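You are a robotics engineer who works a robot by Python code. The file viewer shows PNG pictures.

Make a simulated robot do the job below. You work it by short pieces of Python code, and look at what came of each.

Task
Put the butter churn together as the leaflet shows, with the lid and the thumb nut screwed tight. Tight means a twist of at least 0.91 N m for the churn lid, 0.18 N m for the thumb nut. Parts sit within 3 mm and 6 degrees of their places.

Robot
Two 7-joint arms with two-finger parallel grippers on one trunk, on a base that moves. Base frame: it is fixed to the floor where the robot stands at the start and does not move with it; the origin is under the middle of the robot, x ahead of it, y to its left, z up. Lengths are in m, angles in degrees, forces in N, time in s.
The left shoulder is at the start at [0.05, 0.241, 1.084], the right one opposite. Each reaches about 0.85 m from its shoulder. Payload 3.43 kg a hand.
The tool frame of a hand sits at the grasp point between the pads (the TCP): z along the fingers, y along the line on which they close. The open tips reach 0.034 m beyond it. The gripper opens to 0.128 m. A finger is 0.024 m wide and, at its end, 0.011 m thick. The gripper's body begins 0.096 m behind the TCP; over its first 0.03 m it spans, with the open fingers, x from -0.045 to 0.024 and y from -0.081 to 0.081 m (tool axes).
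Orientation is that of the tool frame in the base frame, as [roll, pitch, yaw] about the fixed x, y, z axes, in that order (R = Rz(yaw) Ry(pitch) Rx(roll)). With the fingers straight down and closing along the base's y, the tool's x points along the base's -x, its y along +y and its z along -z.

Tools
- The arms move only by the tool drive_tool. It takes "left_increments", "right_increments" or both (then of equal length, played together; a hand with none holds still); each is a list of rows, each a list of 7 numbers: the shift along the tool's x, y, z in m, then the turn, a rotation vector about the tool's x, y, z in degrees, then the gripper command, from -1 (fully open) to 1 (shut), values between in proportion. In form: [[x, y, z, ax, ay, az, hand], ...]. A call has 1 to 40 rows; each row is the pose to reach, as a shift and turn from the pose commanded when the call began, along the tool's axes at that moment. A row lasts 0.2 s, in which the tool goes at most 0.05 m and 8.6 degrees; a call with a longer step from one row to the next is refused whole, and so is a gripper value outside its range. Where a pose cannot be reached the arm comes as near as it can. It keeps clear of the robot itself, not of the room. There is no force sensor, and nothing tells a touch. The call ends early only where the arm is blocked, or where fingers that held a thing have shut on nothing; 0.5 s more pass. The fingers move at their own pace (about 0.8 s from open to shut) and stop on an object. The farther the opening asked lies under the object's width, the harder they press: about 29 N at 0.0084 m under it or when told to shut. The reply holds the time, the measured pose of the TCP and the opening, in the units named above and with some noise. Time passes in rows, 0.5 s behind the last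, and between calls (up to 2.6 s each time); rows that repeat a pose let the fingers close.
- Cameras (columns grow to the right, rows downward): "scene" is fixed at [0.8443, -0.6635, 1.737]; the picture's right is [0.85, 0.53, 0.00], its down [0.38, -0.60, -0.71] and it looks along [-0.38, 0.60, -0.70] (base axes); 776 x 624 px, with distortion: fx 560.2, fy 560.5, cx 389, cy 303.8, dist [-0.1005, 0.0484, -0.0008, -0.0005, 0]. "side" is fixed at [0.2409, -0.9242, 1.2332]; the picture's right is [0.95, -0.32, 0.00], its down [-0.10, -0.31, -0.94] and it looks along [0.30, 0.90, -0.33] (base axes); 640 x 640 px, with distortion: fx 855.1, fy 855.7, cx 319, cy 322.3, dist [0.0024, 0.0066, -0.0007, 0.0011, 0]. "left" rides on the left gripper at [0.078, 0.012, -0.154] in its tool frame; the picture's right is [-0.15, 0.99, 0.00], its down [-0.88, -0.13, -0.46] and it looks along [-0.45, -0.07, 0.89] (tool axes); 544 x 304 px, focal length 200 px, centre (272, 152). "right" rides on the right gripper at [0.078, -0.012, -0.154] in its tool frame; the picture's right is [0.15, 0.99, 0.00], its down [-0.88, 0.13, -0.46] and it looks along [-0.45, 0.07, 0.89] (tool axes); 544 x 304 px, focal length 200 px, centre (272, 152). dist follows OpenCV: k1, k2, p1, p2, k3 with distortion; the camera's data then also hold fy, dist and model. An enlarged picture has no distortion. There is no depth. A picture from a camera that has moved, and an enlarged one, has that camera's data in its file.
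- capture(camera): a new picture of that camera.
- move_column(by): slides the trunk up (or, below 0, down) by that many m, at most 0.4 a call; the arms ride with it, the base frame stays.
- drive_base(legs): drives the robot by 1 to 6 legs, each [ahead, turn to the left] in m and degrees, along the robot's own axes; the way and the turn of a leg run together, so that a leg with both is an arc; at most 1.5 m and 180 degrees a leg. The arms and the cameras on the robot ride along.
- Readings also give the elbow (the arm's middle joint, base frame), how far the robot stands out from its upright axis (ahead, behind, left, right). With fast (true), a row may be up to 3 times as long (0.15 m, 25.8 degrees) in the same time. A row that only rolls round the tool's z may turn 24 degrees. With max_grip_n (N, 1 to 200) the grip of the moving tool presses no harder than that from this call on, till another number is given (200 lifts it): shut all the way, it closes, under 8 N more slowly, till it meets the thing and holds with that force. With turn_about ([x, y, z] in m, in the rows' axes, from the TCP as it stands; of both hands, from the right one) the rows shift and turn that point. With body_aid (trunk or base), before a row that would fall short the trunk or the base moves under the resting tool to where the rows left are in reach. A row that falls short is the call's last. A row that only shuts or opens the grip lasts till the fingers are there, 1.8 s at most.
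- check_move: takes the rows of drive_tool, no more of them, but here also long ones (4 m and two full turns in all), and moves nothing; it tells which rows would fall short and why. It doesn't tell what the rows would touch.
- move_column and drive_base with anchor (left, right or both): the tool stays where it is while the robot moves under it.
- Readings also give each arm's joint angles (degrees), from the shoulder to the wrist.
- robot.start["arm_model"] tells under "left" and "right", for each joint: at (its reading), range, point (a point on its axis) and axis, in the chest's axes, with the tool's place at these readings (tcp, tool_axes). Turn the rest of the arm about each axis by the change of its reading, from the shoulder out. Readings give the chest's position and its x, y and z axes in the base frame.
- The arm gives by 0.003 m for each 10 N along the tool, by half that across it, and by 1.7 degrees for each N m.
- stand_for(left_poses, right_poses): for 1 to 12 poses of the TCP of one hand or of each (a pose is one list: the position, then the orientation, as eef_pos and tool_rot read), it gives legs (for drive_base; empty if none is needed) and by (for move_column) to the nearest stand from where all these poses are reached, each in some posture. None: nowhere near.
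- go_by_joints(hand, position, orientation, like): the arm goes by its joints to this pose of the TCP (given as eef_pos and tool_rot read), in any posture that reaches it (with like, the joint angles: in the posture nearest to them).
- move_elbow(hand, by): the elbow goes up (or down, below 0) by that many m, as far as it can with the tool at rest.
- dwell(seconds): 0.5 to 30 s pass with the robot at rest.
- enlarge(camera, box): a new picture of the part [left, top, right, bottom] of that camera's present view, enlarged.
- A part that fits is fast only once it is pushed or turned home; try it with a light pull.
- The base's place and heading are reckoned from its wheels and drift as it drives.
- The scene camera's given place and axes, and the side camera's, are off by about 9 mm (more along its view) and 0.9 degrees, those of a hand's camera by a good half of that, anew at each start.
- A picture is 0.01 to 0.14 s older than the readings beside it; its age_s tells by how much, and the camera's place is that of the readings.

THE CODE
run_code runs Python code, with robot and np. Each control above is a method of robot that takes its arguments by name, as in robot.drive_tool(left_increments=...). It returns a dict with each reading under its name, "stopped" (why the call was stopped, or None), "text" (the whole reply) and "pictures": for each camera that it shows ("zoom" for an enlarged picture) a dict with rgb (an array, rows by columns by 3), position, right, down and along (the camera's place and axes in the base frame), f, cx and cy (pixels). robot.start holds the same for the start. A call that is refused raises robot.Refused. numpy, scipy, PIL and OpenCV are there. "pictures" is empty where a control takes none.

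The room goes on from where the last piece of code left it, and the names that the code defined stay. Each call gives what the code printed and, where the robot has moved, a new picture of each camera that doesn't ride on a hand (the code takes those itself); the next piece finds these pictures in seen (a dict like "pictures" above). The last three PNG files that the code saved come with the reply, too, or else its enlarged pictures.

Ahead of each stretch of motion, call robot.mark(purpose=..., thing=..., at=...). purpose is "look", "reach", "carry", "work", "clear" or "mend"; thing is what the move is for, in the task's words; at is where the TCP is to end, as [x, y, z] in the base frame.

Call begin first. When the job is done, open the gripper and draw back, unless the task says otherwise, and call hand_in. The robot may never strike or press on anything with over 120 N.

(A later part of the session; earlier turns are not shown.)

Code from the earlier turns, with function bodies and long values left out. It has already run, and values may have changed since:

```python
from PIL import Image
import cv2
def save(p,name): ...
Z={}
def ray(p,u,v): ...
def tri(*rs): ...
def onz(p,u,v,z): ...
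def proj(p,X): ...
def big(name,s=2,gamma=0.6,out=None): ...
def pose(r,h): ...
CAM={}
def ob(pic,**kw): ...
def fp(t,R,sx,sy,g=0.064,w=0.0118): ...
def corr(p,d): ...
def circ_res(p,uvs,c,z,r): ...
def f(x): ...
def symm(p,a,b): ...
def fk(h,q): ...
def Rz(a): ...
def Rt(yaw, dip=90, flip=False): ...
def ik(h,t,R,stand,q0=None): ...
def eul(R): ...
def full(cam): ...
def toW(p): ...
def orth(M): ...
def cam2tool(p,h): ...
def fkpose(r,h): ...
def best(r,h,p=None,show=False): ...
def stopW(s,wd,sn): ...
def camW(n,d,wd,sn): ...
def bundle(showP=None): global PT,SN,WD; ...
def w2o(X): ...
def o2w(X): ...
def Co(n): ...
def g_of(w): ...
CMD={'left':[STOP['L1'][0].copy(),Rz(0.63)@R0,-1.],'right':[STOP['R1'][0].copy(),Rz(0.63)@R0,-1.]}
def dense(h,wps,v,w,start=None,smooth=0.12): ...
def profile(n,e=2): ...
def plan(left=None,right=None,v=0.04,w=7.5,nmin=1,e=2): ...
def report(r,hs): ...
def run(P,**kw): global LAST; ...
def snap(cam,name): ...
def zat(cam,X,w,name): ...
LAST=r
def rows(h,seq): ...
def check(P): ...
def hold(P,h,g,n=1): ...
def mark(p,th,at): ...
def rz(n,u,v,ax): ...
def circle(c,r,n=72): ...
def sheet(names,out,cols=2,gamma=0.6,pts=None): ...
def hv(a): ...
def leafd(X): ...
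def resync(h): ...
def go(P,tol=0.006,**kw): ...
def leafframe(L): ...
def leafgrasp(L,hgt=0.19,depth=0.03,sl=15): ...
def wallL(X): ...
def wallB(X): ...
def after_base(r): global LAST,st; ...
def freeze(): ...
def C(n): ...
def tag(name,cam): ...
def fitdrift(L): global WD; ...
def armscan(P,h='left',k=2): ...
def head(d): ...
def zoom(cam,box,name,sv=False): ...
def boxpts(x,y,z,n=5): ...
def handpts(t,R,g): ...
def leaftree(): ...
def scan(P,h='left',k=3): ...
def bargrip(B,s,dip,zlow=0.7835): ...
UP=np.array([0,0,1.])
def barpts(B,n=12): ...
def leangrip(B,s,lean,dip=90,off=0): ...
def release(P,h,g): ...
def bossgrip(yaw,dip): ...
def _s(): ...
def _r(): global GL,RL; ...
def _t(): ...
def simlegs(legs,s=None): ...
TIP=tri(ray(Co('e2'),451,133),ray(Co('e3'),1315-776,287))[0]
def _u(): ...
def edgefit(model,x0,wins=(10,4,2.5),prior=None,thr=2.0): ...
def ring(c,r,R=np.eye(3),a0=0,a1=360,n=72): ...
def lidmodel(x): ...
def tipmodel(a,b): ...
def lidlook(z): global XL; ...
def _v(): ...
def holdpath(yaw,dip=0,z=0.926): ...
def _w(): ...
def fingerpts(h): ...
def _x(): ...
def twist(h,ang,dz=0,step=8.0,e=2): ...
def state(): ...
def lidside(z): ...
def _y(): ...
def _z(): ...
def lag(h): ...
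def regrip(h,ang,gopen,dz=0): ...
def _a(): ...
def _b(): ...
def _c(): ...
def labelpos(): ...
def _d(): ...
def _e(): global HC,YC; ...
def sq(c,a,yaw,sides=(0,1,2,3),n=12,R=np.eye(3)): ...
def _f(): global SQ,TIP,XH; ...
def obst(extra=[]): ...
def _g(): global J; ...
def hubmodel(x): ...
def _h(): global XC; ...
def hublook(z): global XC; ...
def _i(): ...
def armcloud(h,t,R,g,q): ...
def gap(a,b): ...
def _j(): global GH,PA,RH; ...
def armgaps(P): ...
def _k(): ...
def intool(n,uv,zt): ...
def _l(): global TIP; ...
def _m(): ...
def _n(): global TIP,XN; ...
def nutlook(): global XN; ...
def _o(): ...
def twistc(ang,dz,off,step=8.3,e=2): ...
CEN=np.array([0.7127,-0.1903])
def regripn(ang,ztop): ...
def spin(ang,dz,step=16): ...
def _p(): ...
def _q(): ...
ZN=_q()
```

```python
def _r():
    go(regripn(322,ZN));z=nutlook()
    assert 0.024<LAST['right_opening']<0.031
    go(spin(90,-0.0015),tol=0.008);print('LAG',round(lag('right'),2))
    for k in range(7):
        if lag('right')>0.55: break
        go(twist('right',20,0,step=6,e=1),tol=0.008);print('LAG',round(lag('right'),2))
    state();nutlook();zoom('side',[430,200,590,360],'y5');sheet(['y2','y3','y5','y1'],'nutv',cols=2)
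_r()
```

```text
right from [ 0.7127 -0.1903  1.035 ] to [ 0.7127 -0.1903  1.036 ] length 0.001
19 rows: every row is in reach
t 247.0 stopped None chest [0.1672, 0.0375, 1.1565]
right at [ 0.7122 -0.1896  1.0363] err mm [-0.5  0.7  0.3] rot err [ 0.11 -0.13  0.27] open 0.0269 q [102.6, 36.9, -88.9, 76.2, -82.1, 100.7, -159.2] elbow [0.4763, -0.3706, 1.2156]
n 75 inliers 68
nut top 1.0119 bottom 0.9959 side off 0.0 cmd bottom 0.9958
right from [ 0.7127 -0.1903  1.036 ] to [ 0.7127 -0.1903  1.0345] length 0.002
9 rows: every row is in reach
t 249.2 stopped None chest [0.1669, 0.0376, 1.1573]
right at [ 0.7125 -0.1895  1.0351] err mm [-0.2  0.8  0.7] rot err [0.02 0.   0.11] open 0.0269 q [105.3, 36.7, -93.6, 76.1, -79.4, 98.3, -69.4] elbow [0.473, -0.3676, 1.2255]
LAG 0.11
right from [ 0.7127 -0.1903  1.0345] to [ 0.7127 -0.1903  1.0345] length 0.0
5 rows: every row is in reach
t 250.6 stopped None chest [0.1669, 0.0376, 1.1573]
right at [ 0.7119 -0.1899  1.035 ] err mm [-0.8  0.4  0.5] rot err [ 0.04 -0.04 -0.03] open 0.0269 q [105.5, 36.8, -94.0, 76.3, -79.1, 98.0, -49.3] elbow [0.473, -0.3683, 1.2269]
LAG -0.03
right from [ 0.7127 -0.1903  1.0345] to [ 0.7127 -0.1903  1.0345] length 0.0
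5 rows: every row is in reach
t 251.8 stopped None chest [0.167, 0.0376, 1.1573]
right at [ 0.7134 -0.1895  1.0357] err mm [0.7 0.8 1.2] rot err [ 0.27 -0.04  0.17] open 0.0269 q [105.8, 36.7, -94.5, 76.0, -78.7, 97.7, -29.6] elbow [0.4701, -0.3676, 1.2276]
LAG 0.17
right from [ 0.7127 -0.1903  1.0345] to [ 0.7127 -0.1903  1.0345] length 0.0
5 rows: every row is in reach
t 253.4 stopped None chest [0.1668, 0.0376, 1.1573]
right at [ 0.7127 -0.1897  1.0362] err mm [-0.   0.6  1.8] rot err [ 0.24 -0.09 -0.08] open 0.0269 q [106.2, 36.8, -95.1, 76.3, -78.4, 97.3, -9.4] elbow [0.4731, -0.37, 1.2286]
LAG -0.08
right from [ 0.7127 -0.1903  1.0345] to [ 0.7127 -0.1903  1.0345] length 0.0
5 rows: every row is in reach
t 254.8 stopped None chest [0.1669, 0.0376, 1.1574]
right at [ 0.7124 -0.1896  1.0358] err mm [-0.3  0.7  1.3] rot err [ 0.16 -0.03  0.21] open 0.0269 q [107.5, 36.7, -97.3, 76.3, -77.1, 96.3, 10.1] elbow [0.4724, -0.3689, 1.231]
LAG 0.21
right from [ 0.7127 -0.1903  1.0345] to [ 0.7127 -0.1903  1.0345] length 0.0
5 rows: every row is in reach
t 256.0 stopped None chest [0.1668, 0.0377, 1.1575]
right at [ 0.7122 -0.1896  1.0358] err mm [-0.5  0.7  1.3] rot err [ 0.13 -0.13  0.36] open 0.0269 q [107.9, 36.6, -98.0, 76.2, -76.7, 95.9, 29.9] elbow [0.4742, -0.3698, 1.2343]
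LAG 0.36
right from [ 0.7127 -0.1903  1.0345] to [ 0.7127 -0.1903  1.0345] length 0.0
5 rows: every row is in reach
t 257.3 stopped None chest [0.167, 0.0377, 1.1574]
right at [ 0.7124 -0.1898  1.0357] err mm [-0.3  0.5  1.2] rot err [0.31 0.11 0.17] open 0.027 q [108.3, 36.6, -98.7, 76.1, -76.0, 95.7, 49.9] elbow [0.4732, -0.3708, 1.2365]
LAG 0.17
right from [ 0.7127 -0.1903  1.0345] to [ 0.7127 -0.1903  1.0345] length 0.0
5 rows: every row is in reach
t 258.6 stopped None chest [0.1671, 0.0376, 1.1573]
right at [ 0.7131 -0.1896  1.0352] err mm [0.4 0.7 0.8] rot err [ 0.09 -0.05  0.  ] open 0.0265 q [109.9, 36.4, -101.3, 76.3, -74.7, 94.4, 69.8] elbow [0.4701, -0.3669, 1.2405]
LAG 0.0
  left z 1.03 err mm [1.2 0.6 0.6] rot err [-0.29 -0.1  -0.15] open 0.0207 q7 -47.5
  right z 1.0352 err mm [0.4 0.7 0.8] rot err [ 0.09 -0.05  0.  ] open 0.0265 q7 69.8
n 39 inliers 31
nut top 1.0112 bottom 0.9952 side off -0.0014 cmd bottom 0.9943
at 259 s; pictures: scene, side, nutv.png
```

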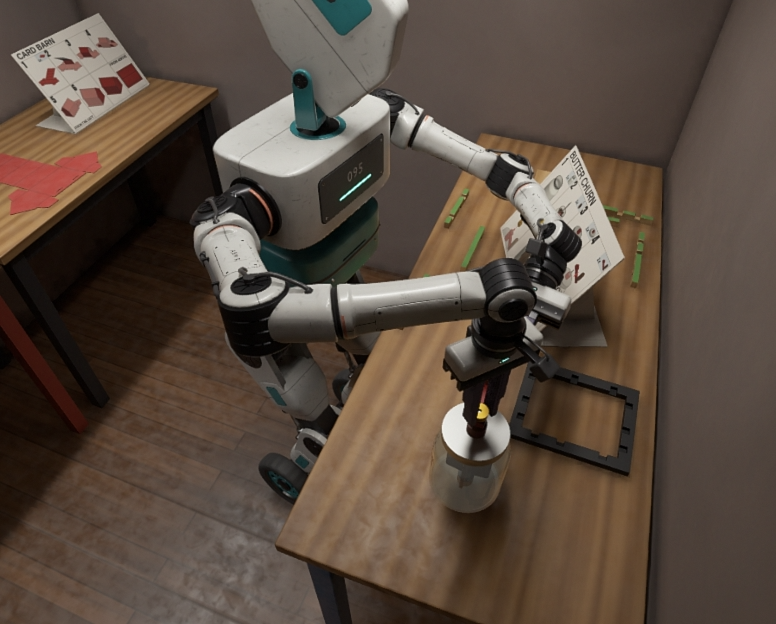

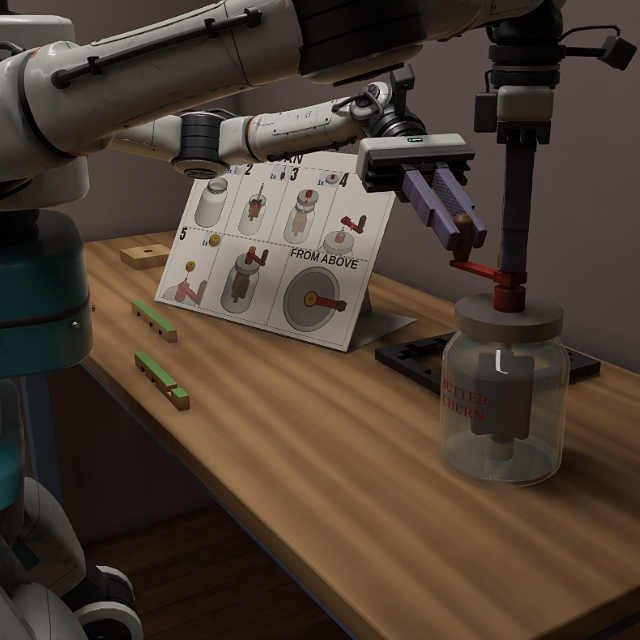

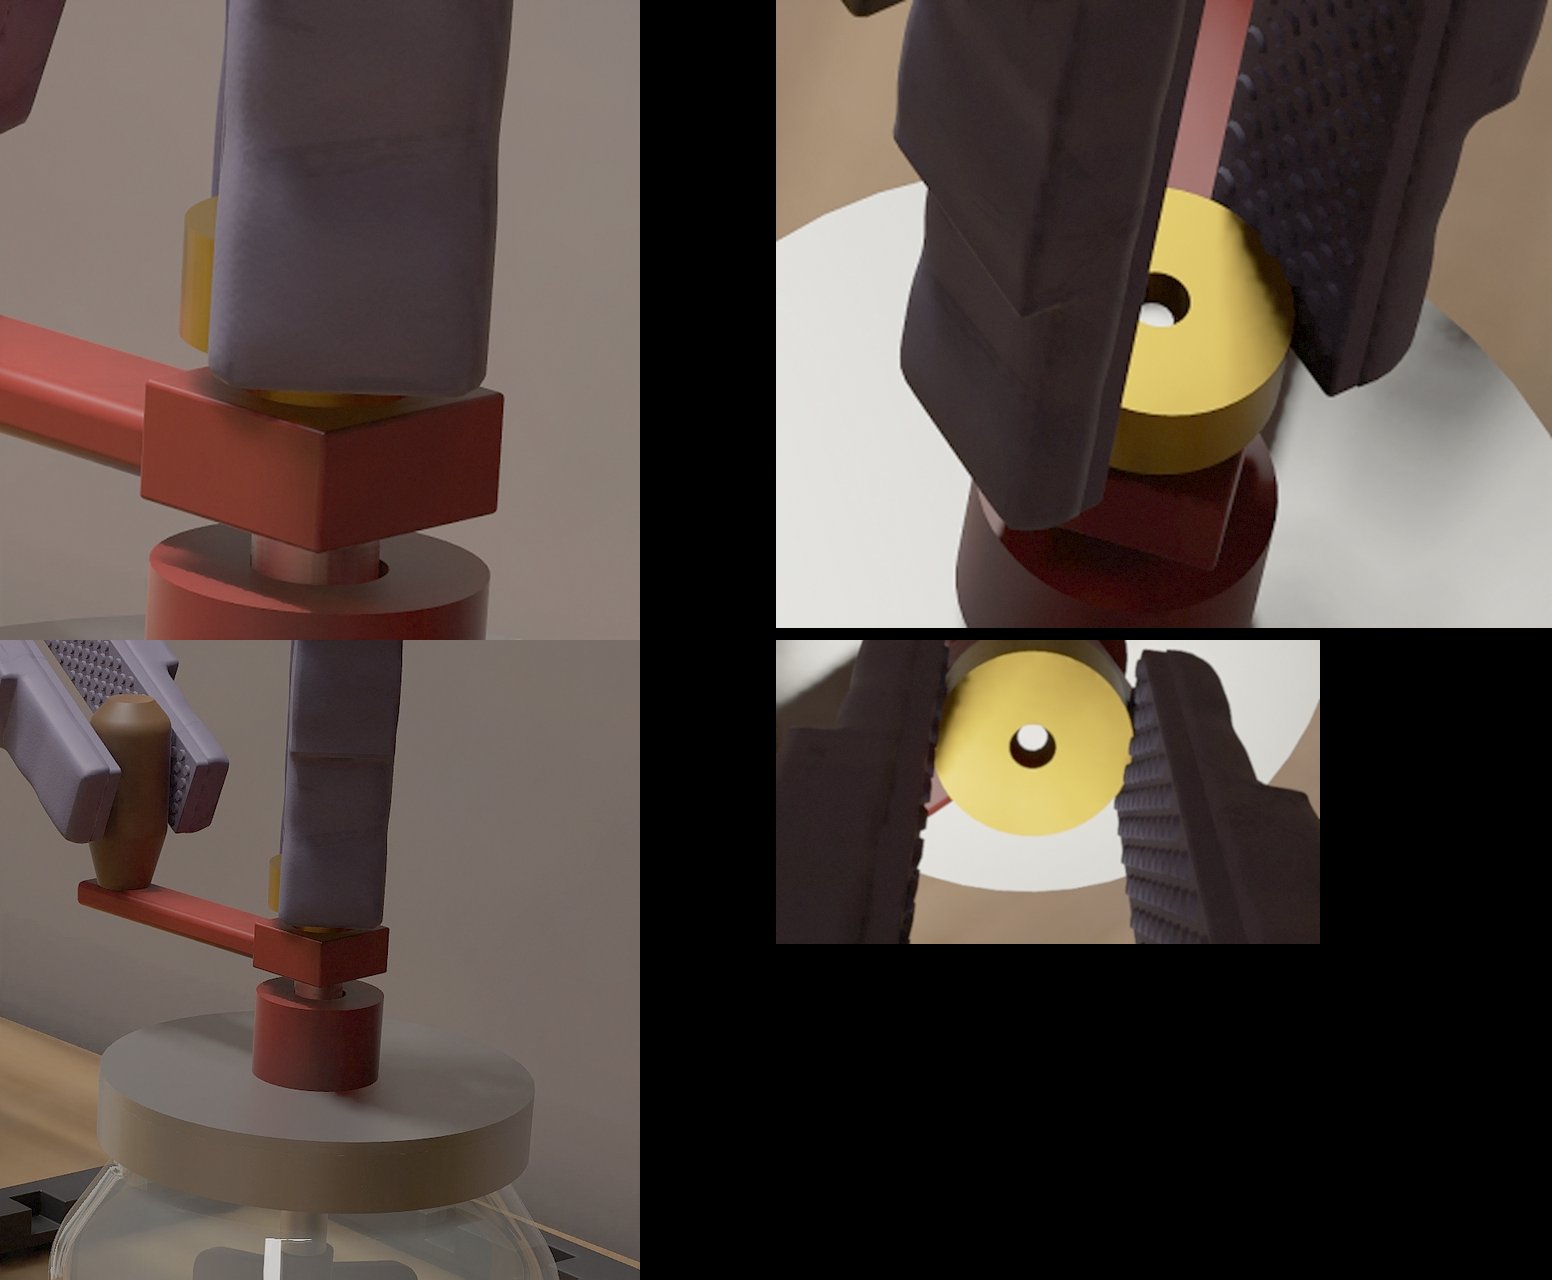

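```python
def _s():
    best(LAST,'right',None,True);print('cmd',eul(CMD['right'][1]));best(LAST,'left',None,True)
    for q in [[110.7,36.2,-102.0,76.2,-74.1,94.4,69.7],[105.3,36.7,-93.6,76.1,-79.4,98.3,-69.4],[105.5,36.8,-94.0,76.3,-79.1,98.0,-49.3],[105.8,36.7,-94.5,76.0,-78.7,97.7,-29.6],[106.2,36.8,-95.1,76.3,-78.4,97.3,-9.4],[107.5,36.7,-97.3,76.3,-77.1,96.3,10.1],[107.9,36.6,-98.0,76.2,-76.7,95.9,29.9],[108.3,36.6,-98.7,76.1,-76.0,95.7,49.9],[109.9,36.4,-101.3,76.3,-74.7,94.4,69.8]]:
        a,b,_=fk('right',q);print(a,round(eul(orth(b))[2]%20,2))
    snap('right','k0');snap('left','k1');sheet(['k0','k1'],'s3',cols=1)
    zoom('side',[420,205,500,285],'kA');zoom('side',[480,235,540,295],'kB');zoom('side',[460,340,560,440],'kC');zoom('side',[580,10,640,70],'kD');sheet(['kA','kB','kC','kD'],'s4')
_s()
```

```text
right [ 0.7132 -0.1898  1.0352] [-179.9   -0.1  -30. ]
right [ 0.7133 -0.1892  1.0352] [-179.8865    0.1059  -30.0065]
right [ 0.7125 -0.1901  1.0354] [-179.9177   -0.0354  -29.9674]
cmd [180.   0. -30.]
left [ 0.6931 -0.0998  1.0299] [-179.9  -65.3  -90.3]
left [ 0.6906 -0.0989  1.0298] [-179.7032  -65.2493  -90.3994]
left [ 0.6932 -0.0991  1.0305] [-179.5906  -65.3417  -90.4407]
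[ 0.5413 -0.2361 -0.1187] 9.16
[ 0.542  -0.2358 -0.1214] 9.18
[ 0.5414 -0.2356 -0.122 ] 9.14
[ 0.5423 -0.2355 -0.1217] 9.19
[ 0.5419 -0.2354 -0.1217] 9.09
[ 0.5417 -0.2359 -0.122 ] 9.33
[ 0.5423 -0.2358 -0.1221] 9.41
[ 0.5414 -0.236  -0.1221] 9.21
[ 0.5417 -0.2364 -0.1221] 9.12
at 259 s; pictures: s3.png, s4.png
```

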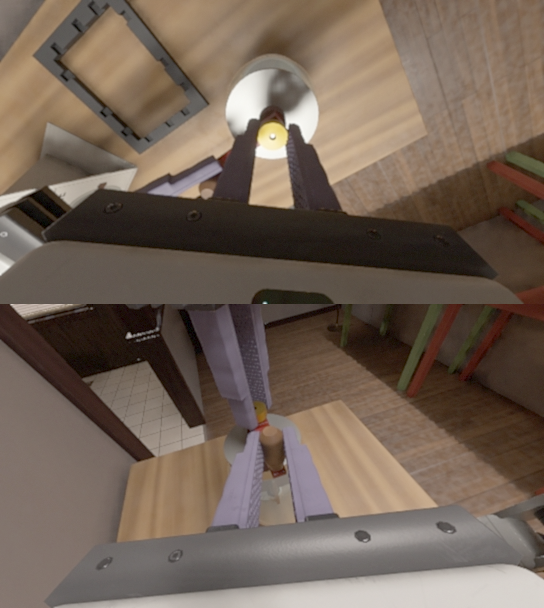

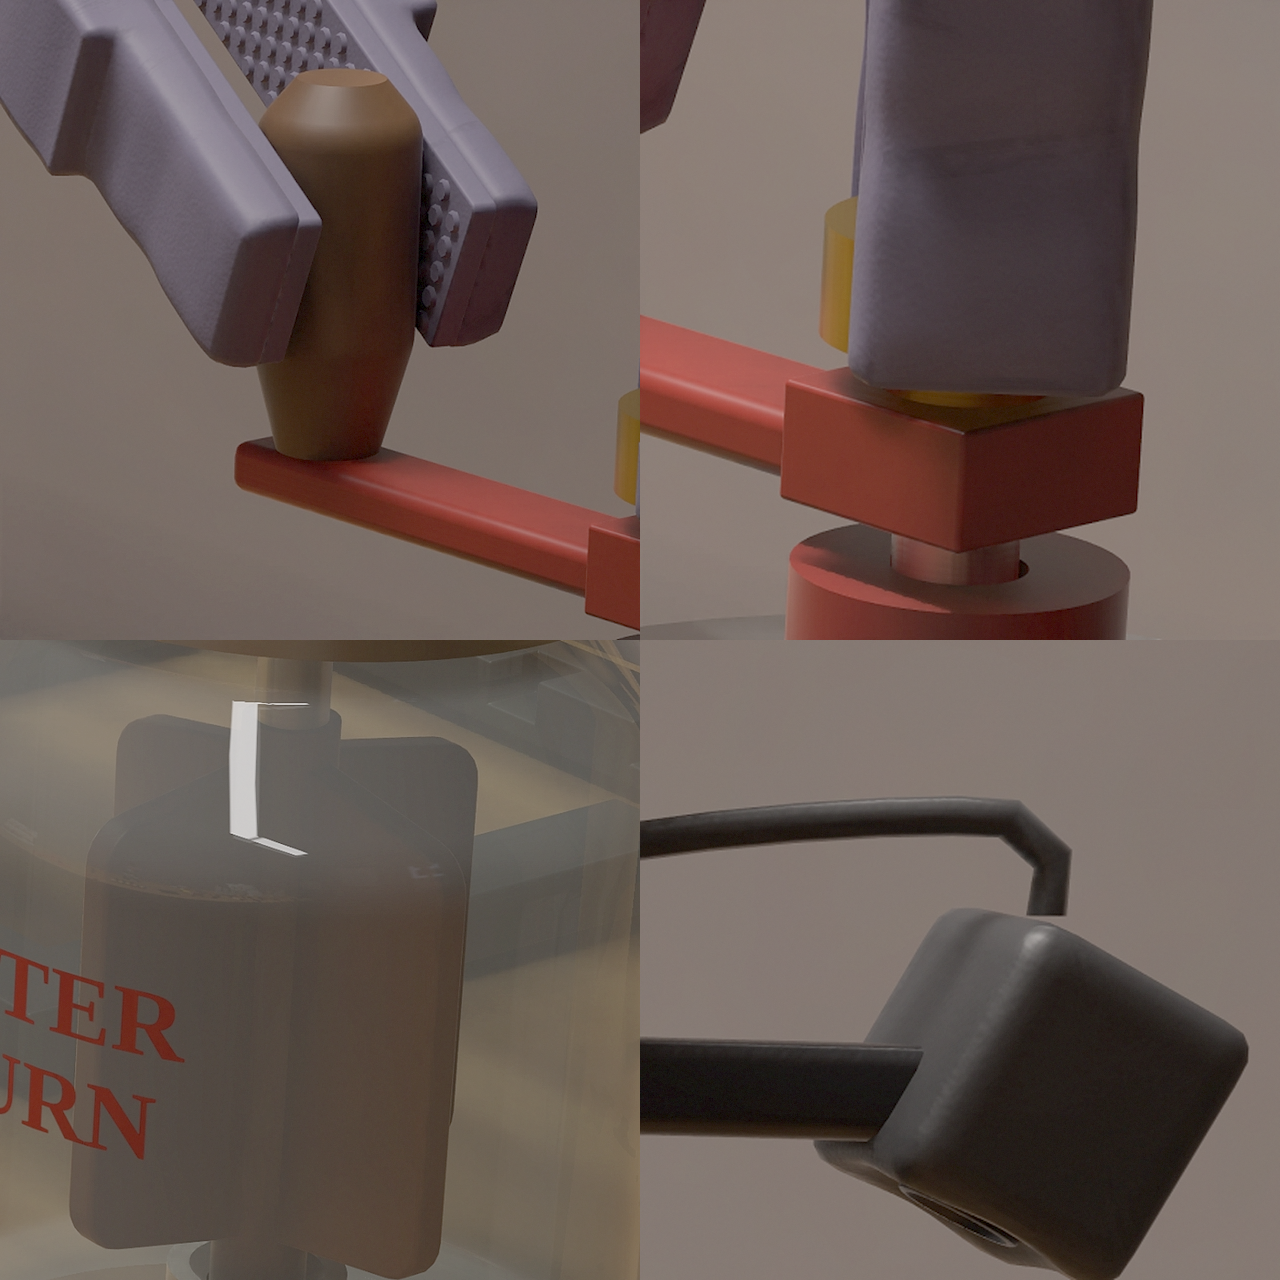

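```python
def again(n,new):
    p=Z[n];c=CAM[n];f0,cx,cy={'left':(199.7,272,152),'right':(199.7,272,152),'side':(855.1,319,322.3)}[c];k=f0/p['f'];H,Wd=p['rgb'].shape[:2]
    l=cx-p['cx']*k;t=cy-p['cy']*k;q=zoom(c,[l,t,l+Wd*k,t+H*k],new)
    s=p['f']/q['f'];M=np.array([[s,0,p['cx']-s*q['cx']],[0,s,p['cy']-s*q['cy']]])
    q['rgb']=cv2.warpAffine(q['rgb'],M,(Wd,H),flags=cv2.INTER_CUBIC,borderMode=cv2.BORDER_REPLICATE);q['f'],q['cx'],q['cy']=p['f'],p['cx'],p['cy']
def blend(a,b,out,s=2):
    g=lambda n:(lambda x:np.clip(x/x.mean()*120,0,255))((Z[n]['rgb']/255.).mean(2)**0.6)
    A=np.stack([g(a),g(b),g(b)],-1).astype(np.uint8);Image.fromarray(A).resize((int(A.shape[1]*s),int(A.shape[0]*s)),Image.BICUBIC).save(out+'.png')
again('y4','y4b');again('w1','w1b');again('w2','w2b')
blend('y4','y4b','b_1',3);blend('w1','w1b','b_2',3);blend('w2','w2b','b_3',2)
```

```text
at 259 s; pictures: b_1.png, b_2.png, b_3.png
```

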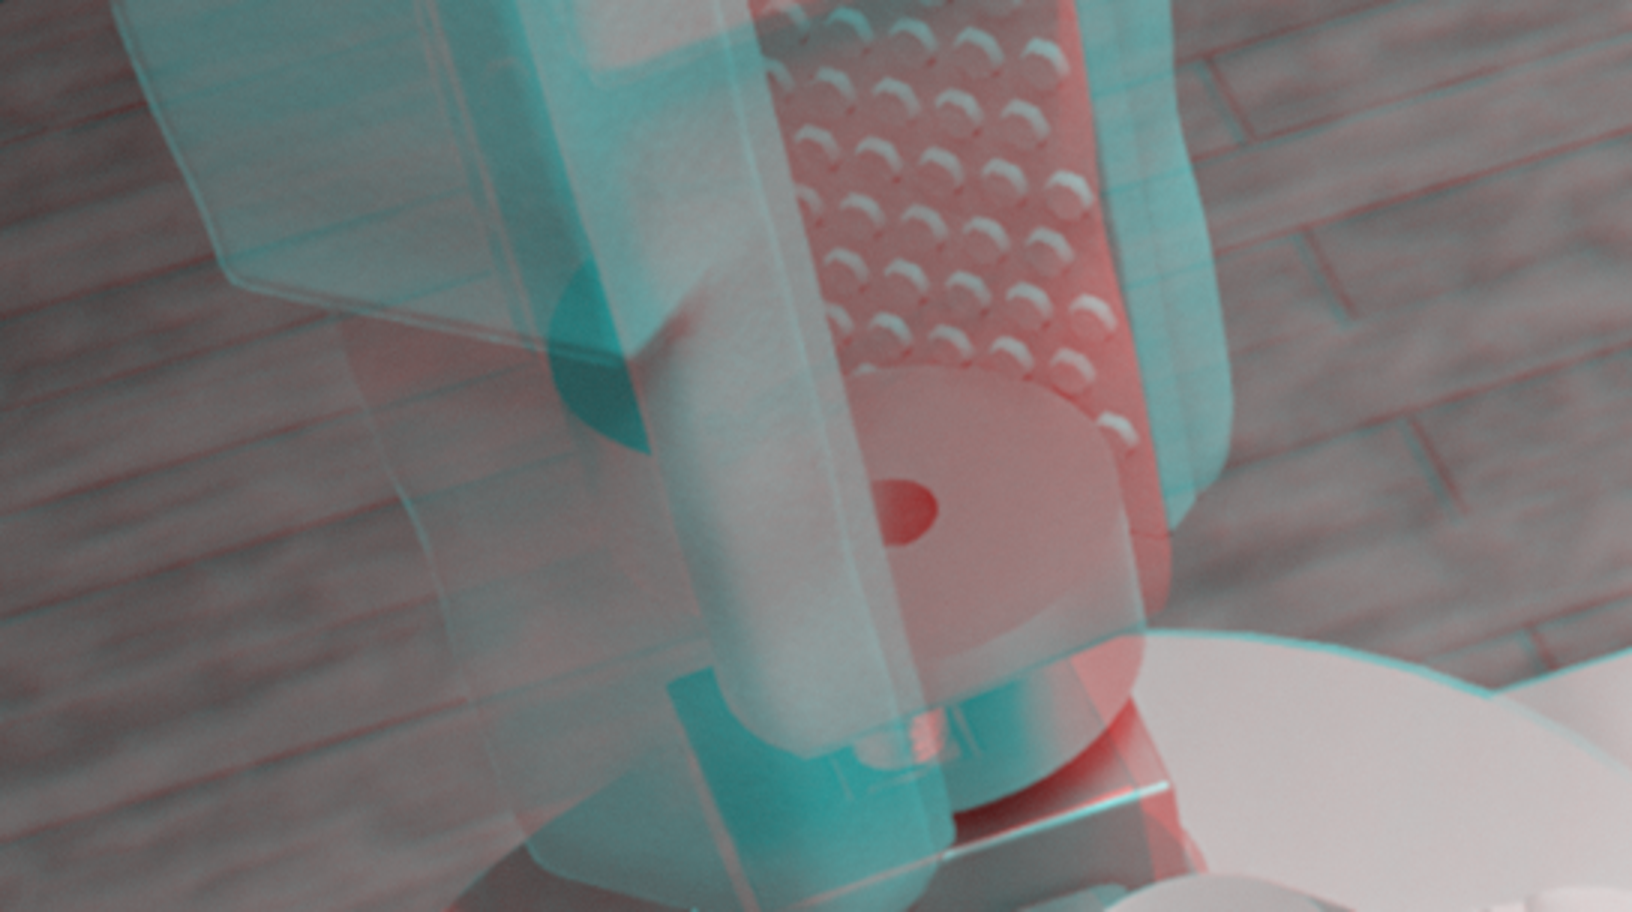

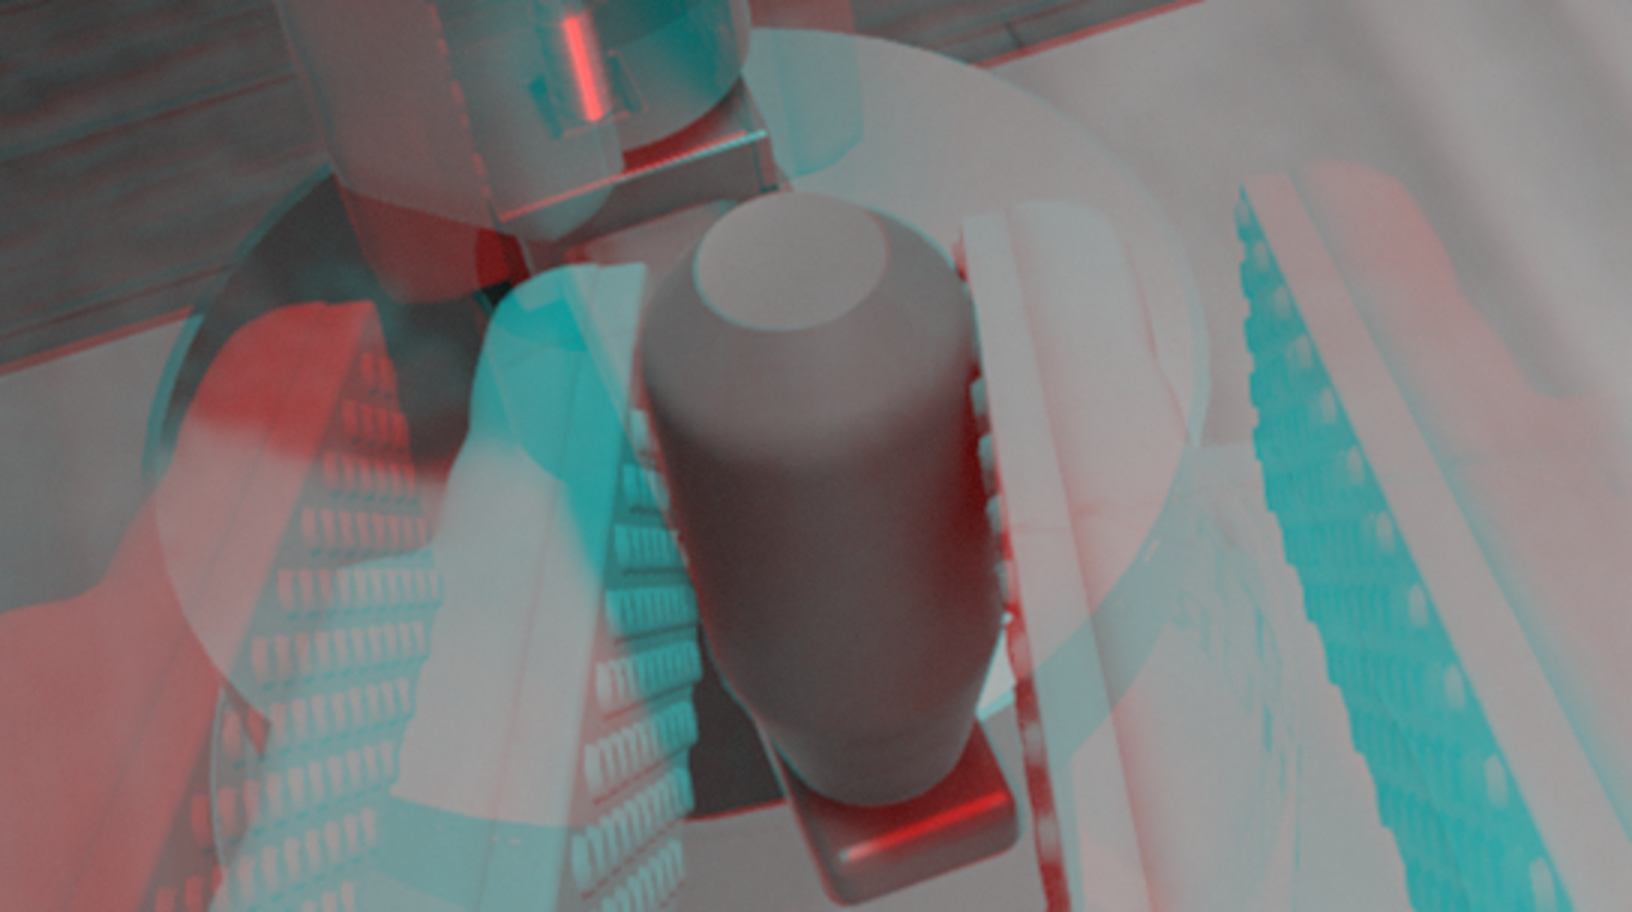

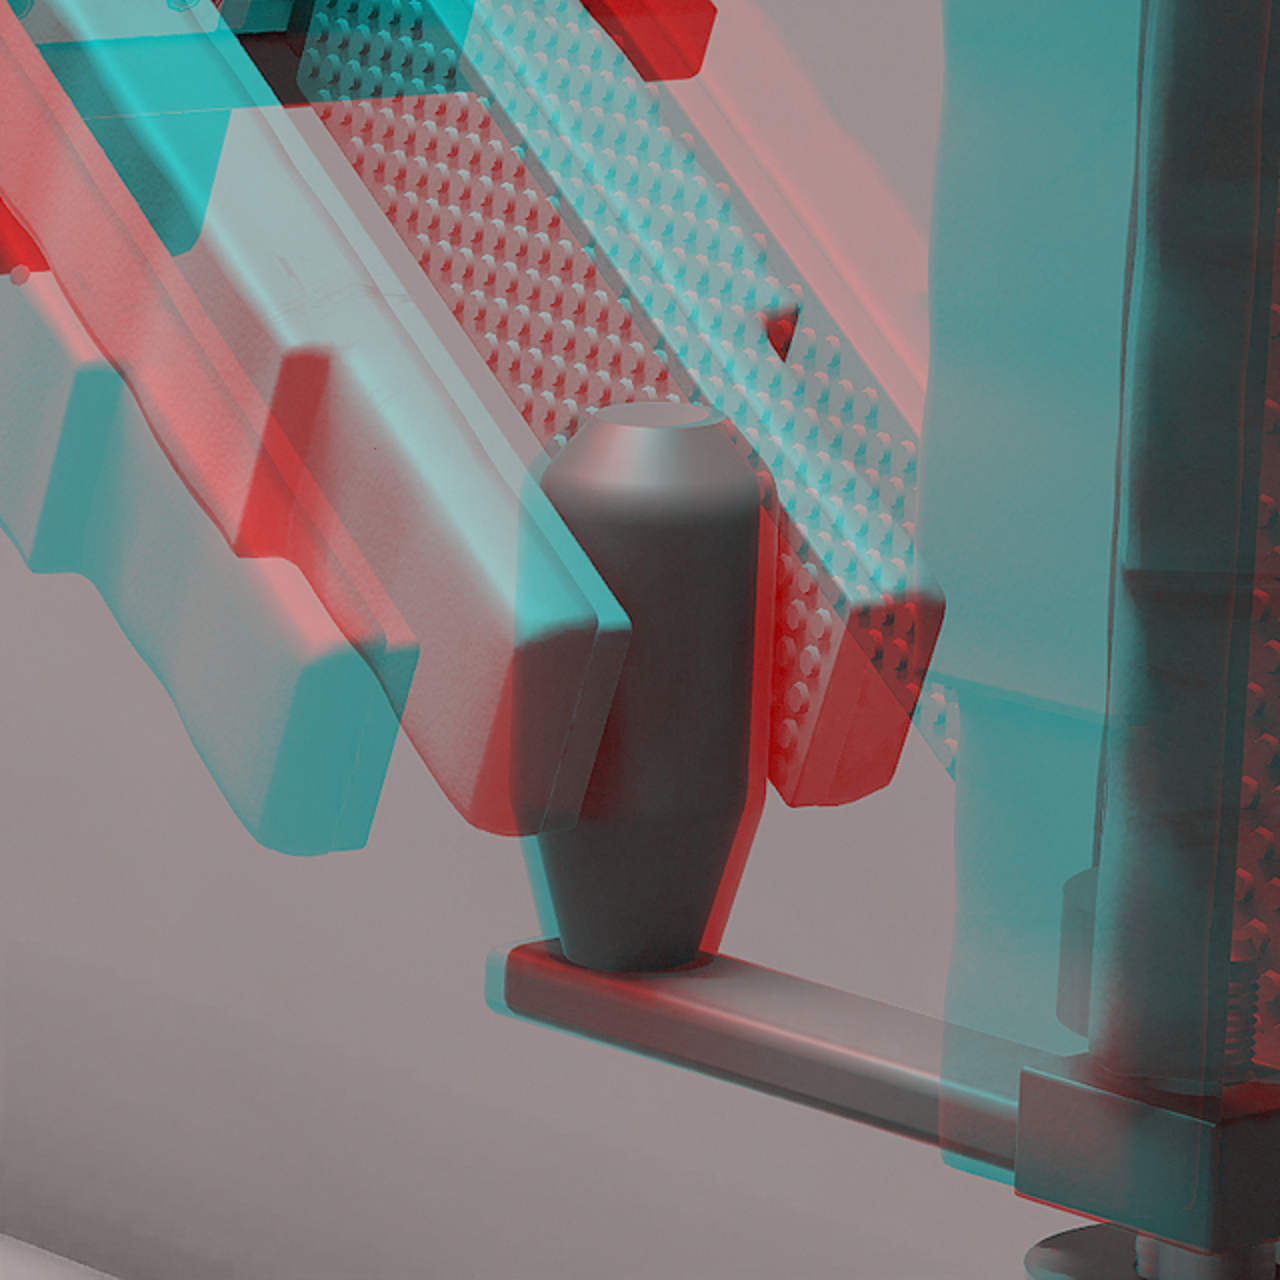

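```python
import inspect
state()
print(lag('right'))
```

```text
  left z 1.03 err mm [1.2 0.6 0.6] rot err [-0.29 -0.1  -0.15] open 0.0207 q7 -47.5
  right z 1.0352 err mm [0.4 0.7 0.8] rot err [ 0.09 -0.05  0.  ] open 0.0265 q7 69.8
0.003899870515358875
at 259 s; pictures: none, as the robot has not moved
```

```python
print([ (k,CAM[k],Z[k]['rgb'].shape) for k in Z if k.startswith('k')])
nutlook()
again('kD','kE')
sheet(['kD','kE'],'s1',cols=2)
print(LAST['text'])
```

```text
[('k0', 'right', (304, 544, 3)), ('k1', 'left', (304, 544, 3)), ('kA', 'side', (640, 640, 3)), ('kB', 'side', (640, 640, 3)), ('kC', 'side', (640, 640, 3)), ('kD', 'side', (640, 640, 3))]
n 39 inliers 33
nut top 1.0112 bottom 0.9952 side off -0.0014 cmd bottom 0.9943
time_s: 258.6
left_eef_pos: [0.6931, -0.0998, 1.0299]
left_tool_rot: [-179.9, -65.3, -90.3]
left_opening: 0.0207
left_joint angles: [71.8, 14.1, -66.4, 75.1, -69.2, 51.5, -47.5]
left_elbow: [0.5038, 0.3389, 1.0691]
right_eef_pos: [0.7132, -0.1898, 1.0352]
right_tool_rot: [-179.9, -0.1, -30.0]
right_opening: 0.0265
right_joint angles: [109.9, 36.4, -101.3, 76.3, -74.7, 94.4, 69.8]
right_elbow: [0.4701, -0.3669, 1.2405]
right joints allow a turn about the tool's z of: [100.0, -240.0]
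trunk travel left (down, up): [-0.328, 0.073]
robot x, y, heading: [0.1623, 0.0361, 0.6]
stands out: [0.636, 0.28, 0.371, 0.477]
chest position: [0.1671, 0.0376, 1.1573]
chest axes: [[0.9999, 0.016, 0.0002], [-0.016, 0.9999, -0.0002], [-0.0002, 0.0002, 1.0]]
at 259 s; pictures: s1.png
```

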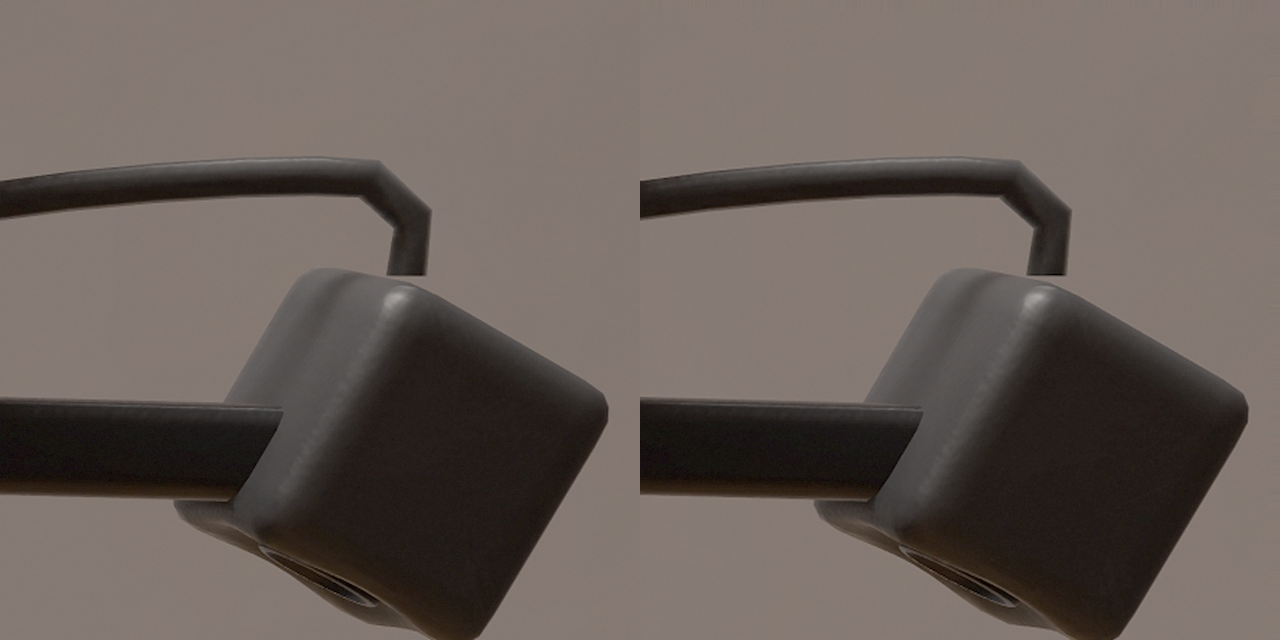

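```python
again('kA','mA');again('kB','mB');again('kC','mC');again('k0','m0');again('k1','m1')
sheet(['mA','mB','mC'],'s1',cols=3)
sheet(['m0','m1','y1'],'s3',cols=3)
sheet(['y2','y3'],'s4',cols=2)
```

```text
at 259 s; pictures: s1.png, s3.png, s4.png
```

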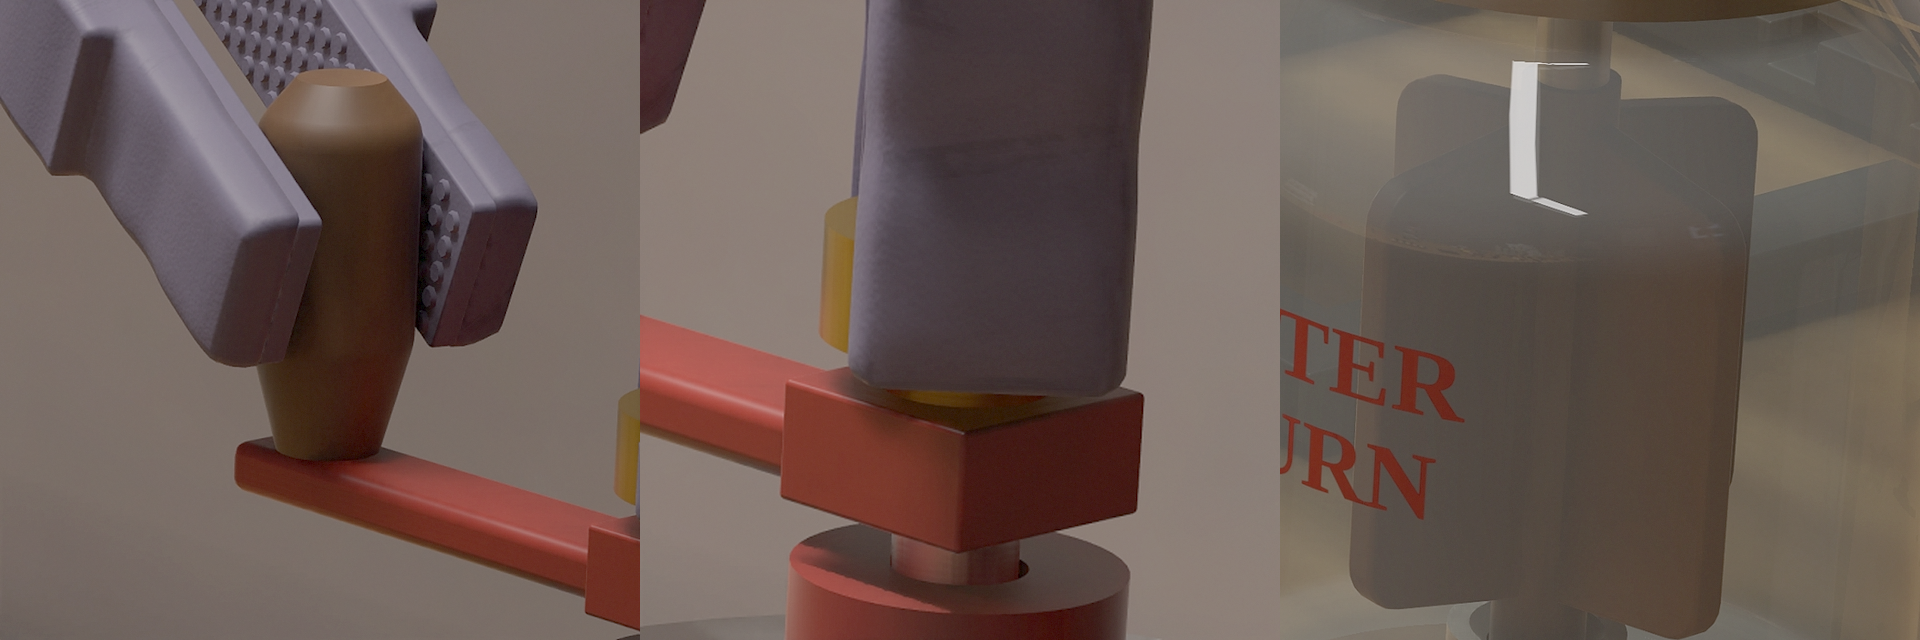

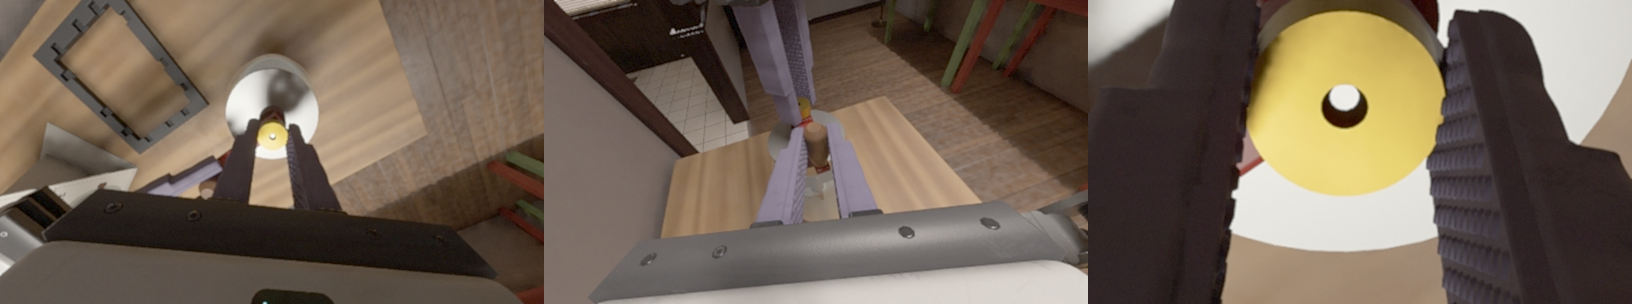

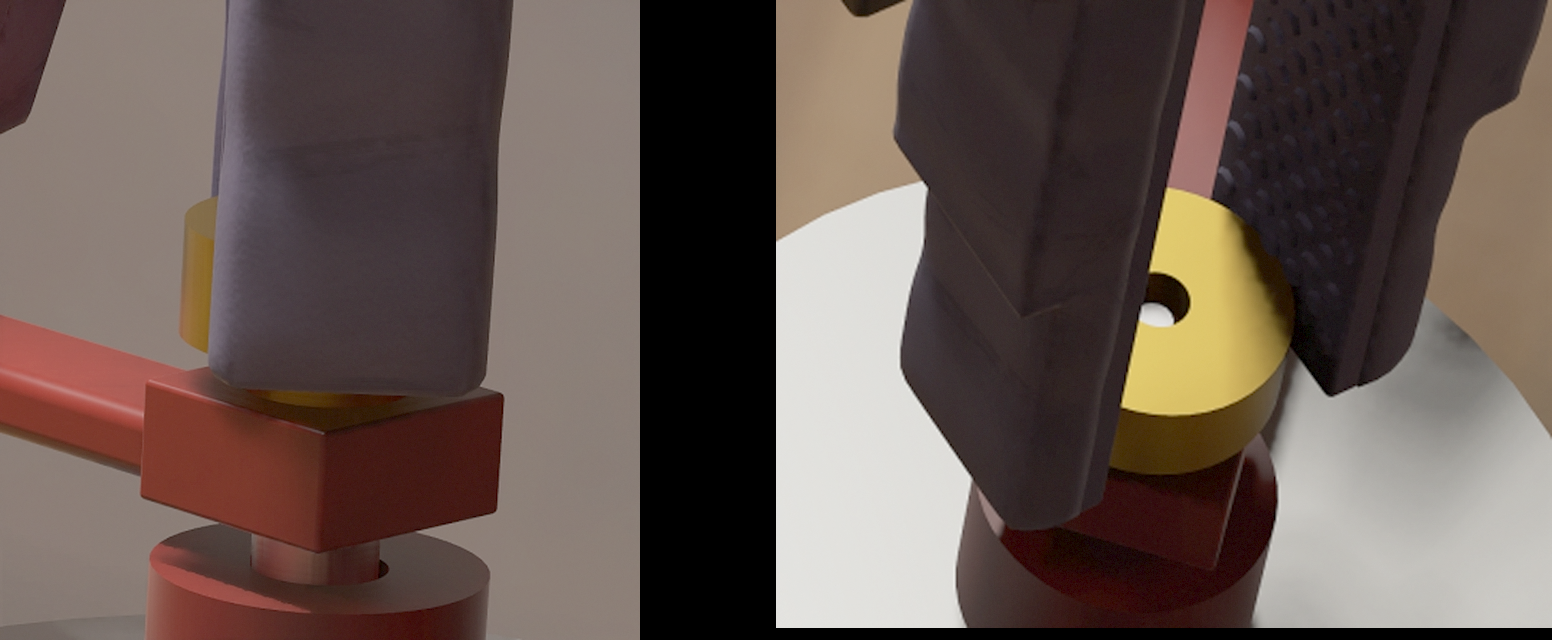

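```python
mark('work','thumb nut',CMD['right'][0])
go(twist('right',30,0,step=6,e=1),tol=0.008)
state();print('lag',lag('right'))
nutlook()
again('kA','nA');again('kB','nB');again('kC','nC');again('k0','n0');again('k1','n1')
blend('mA','nA','b1',1.4);blend('mC','nC','b2',1.4)
sheet(['y2','y3','y1'],'s4',cols=3)
```

```text
right from [ 0.7127 -0.1903  1.0345] to [ 0.7127 -0.1903  1.0345] length 0.0
6 rows: every row is in reach
t 260.1 stopped None chest [0.1671, 0.0376, 1.1572]
right at [ 0.712  -0.1903  1.0345] err mm [-0.7 -0.   0.1] rot err [-0.11 -0.09  0.01] open 0.0264 q [110.7, 36.2, -102.8, 76.3, -74.0, 93.7, 99.6] elbow [0.4701, -0.3718, 1.2433]
  left z 1.0298 err mm [1.9 1.2 0.5] rot err [-0.41 -0.22  0.15] open 0.0207 q7 -47.4
  right z 1.0345 err mm [-0.7 -0.   0.1] rot err [-0.11 -0.09  0.01] open 0.0264 q7 99.6
lag 0.01296529669096406
n 27 inliers 13
nut top 1.0107 bottom 0.9947 side off 0.0012 cmd bottom 0.9943
at 260 s; pictures: scene, side, b1.png, b2.png
```

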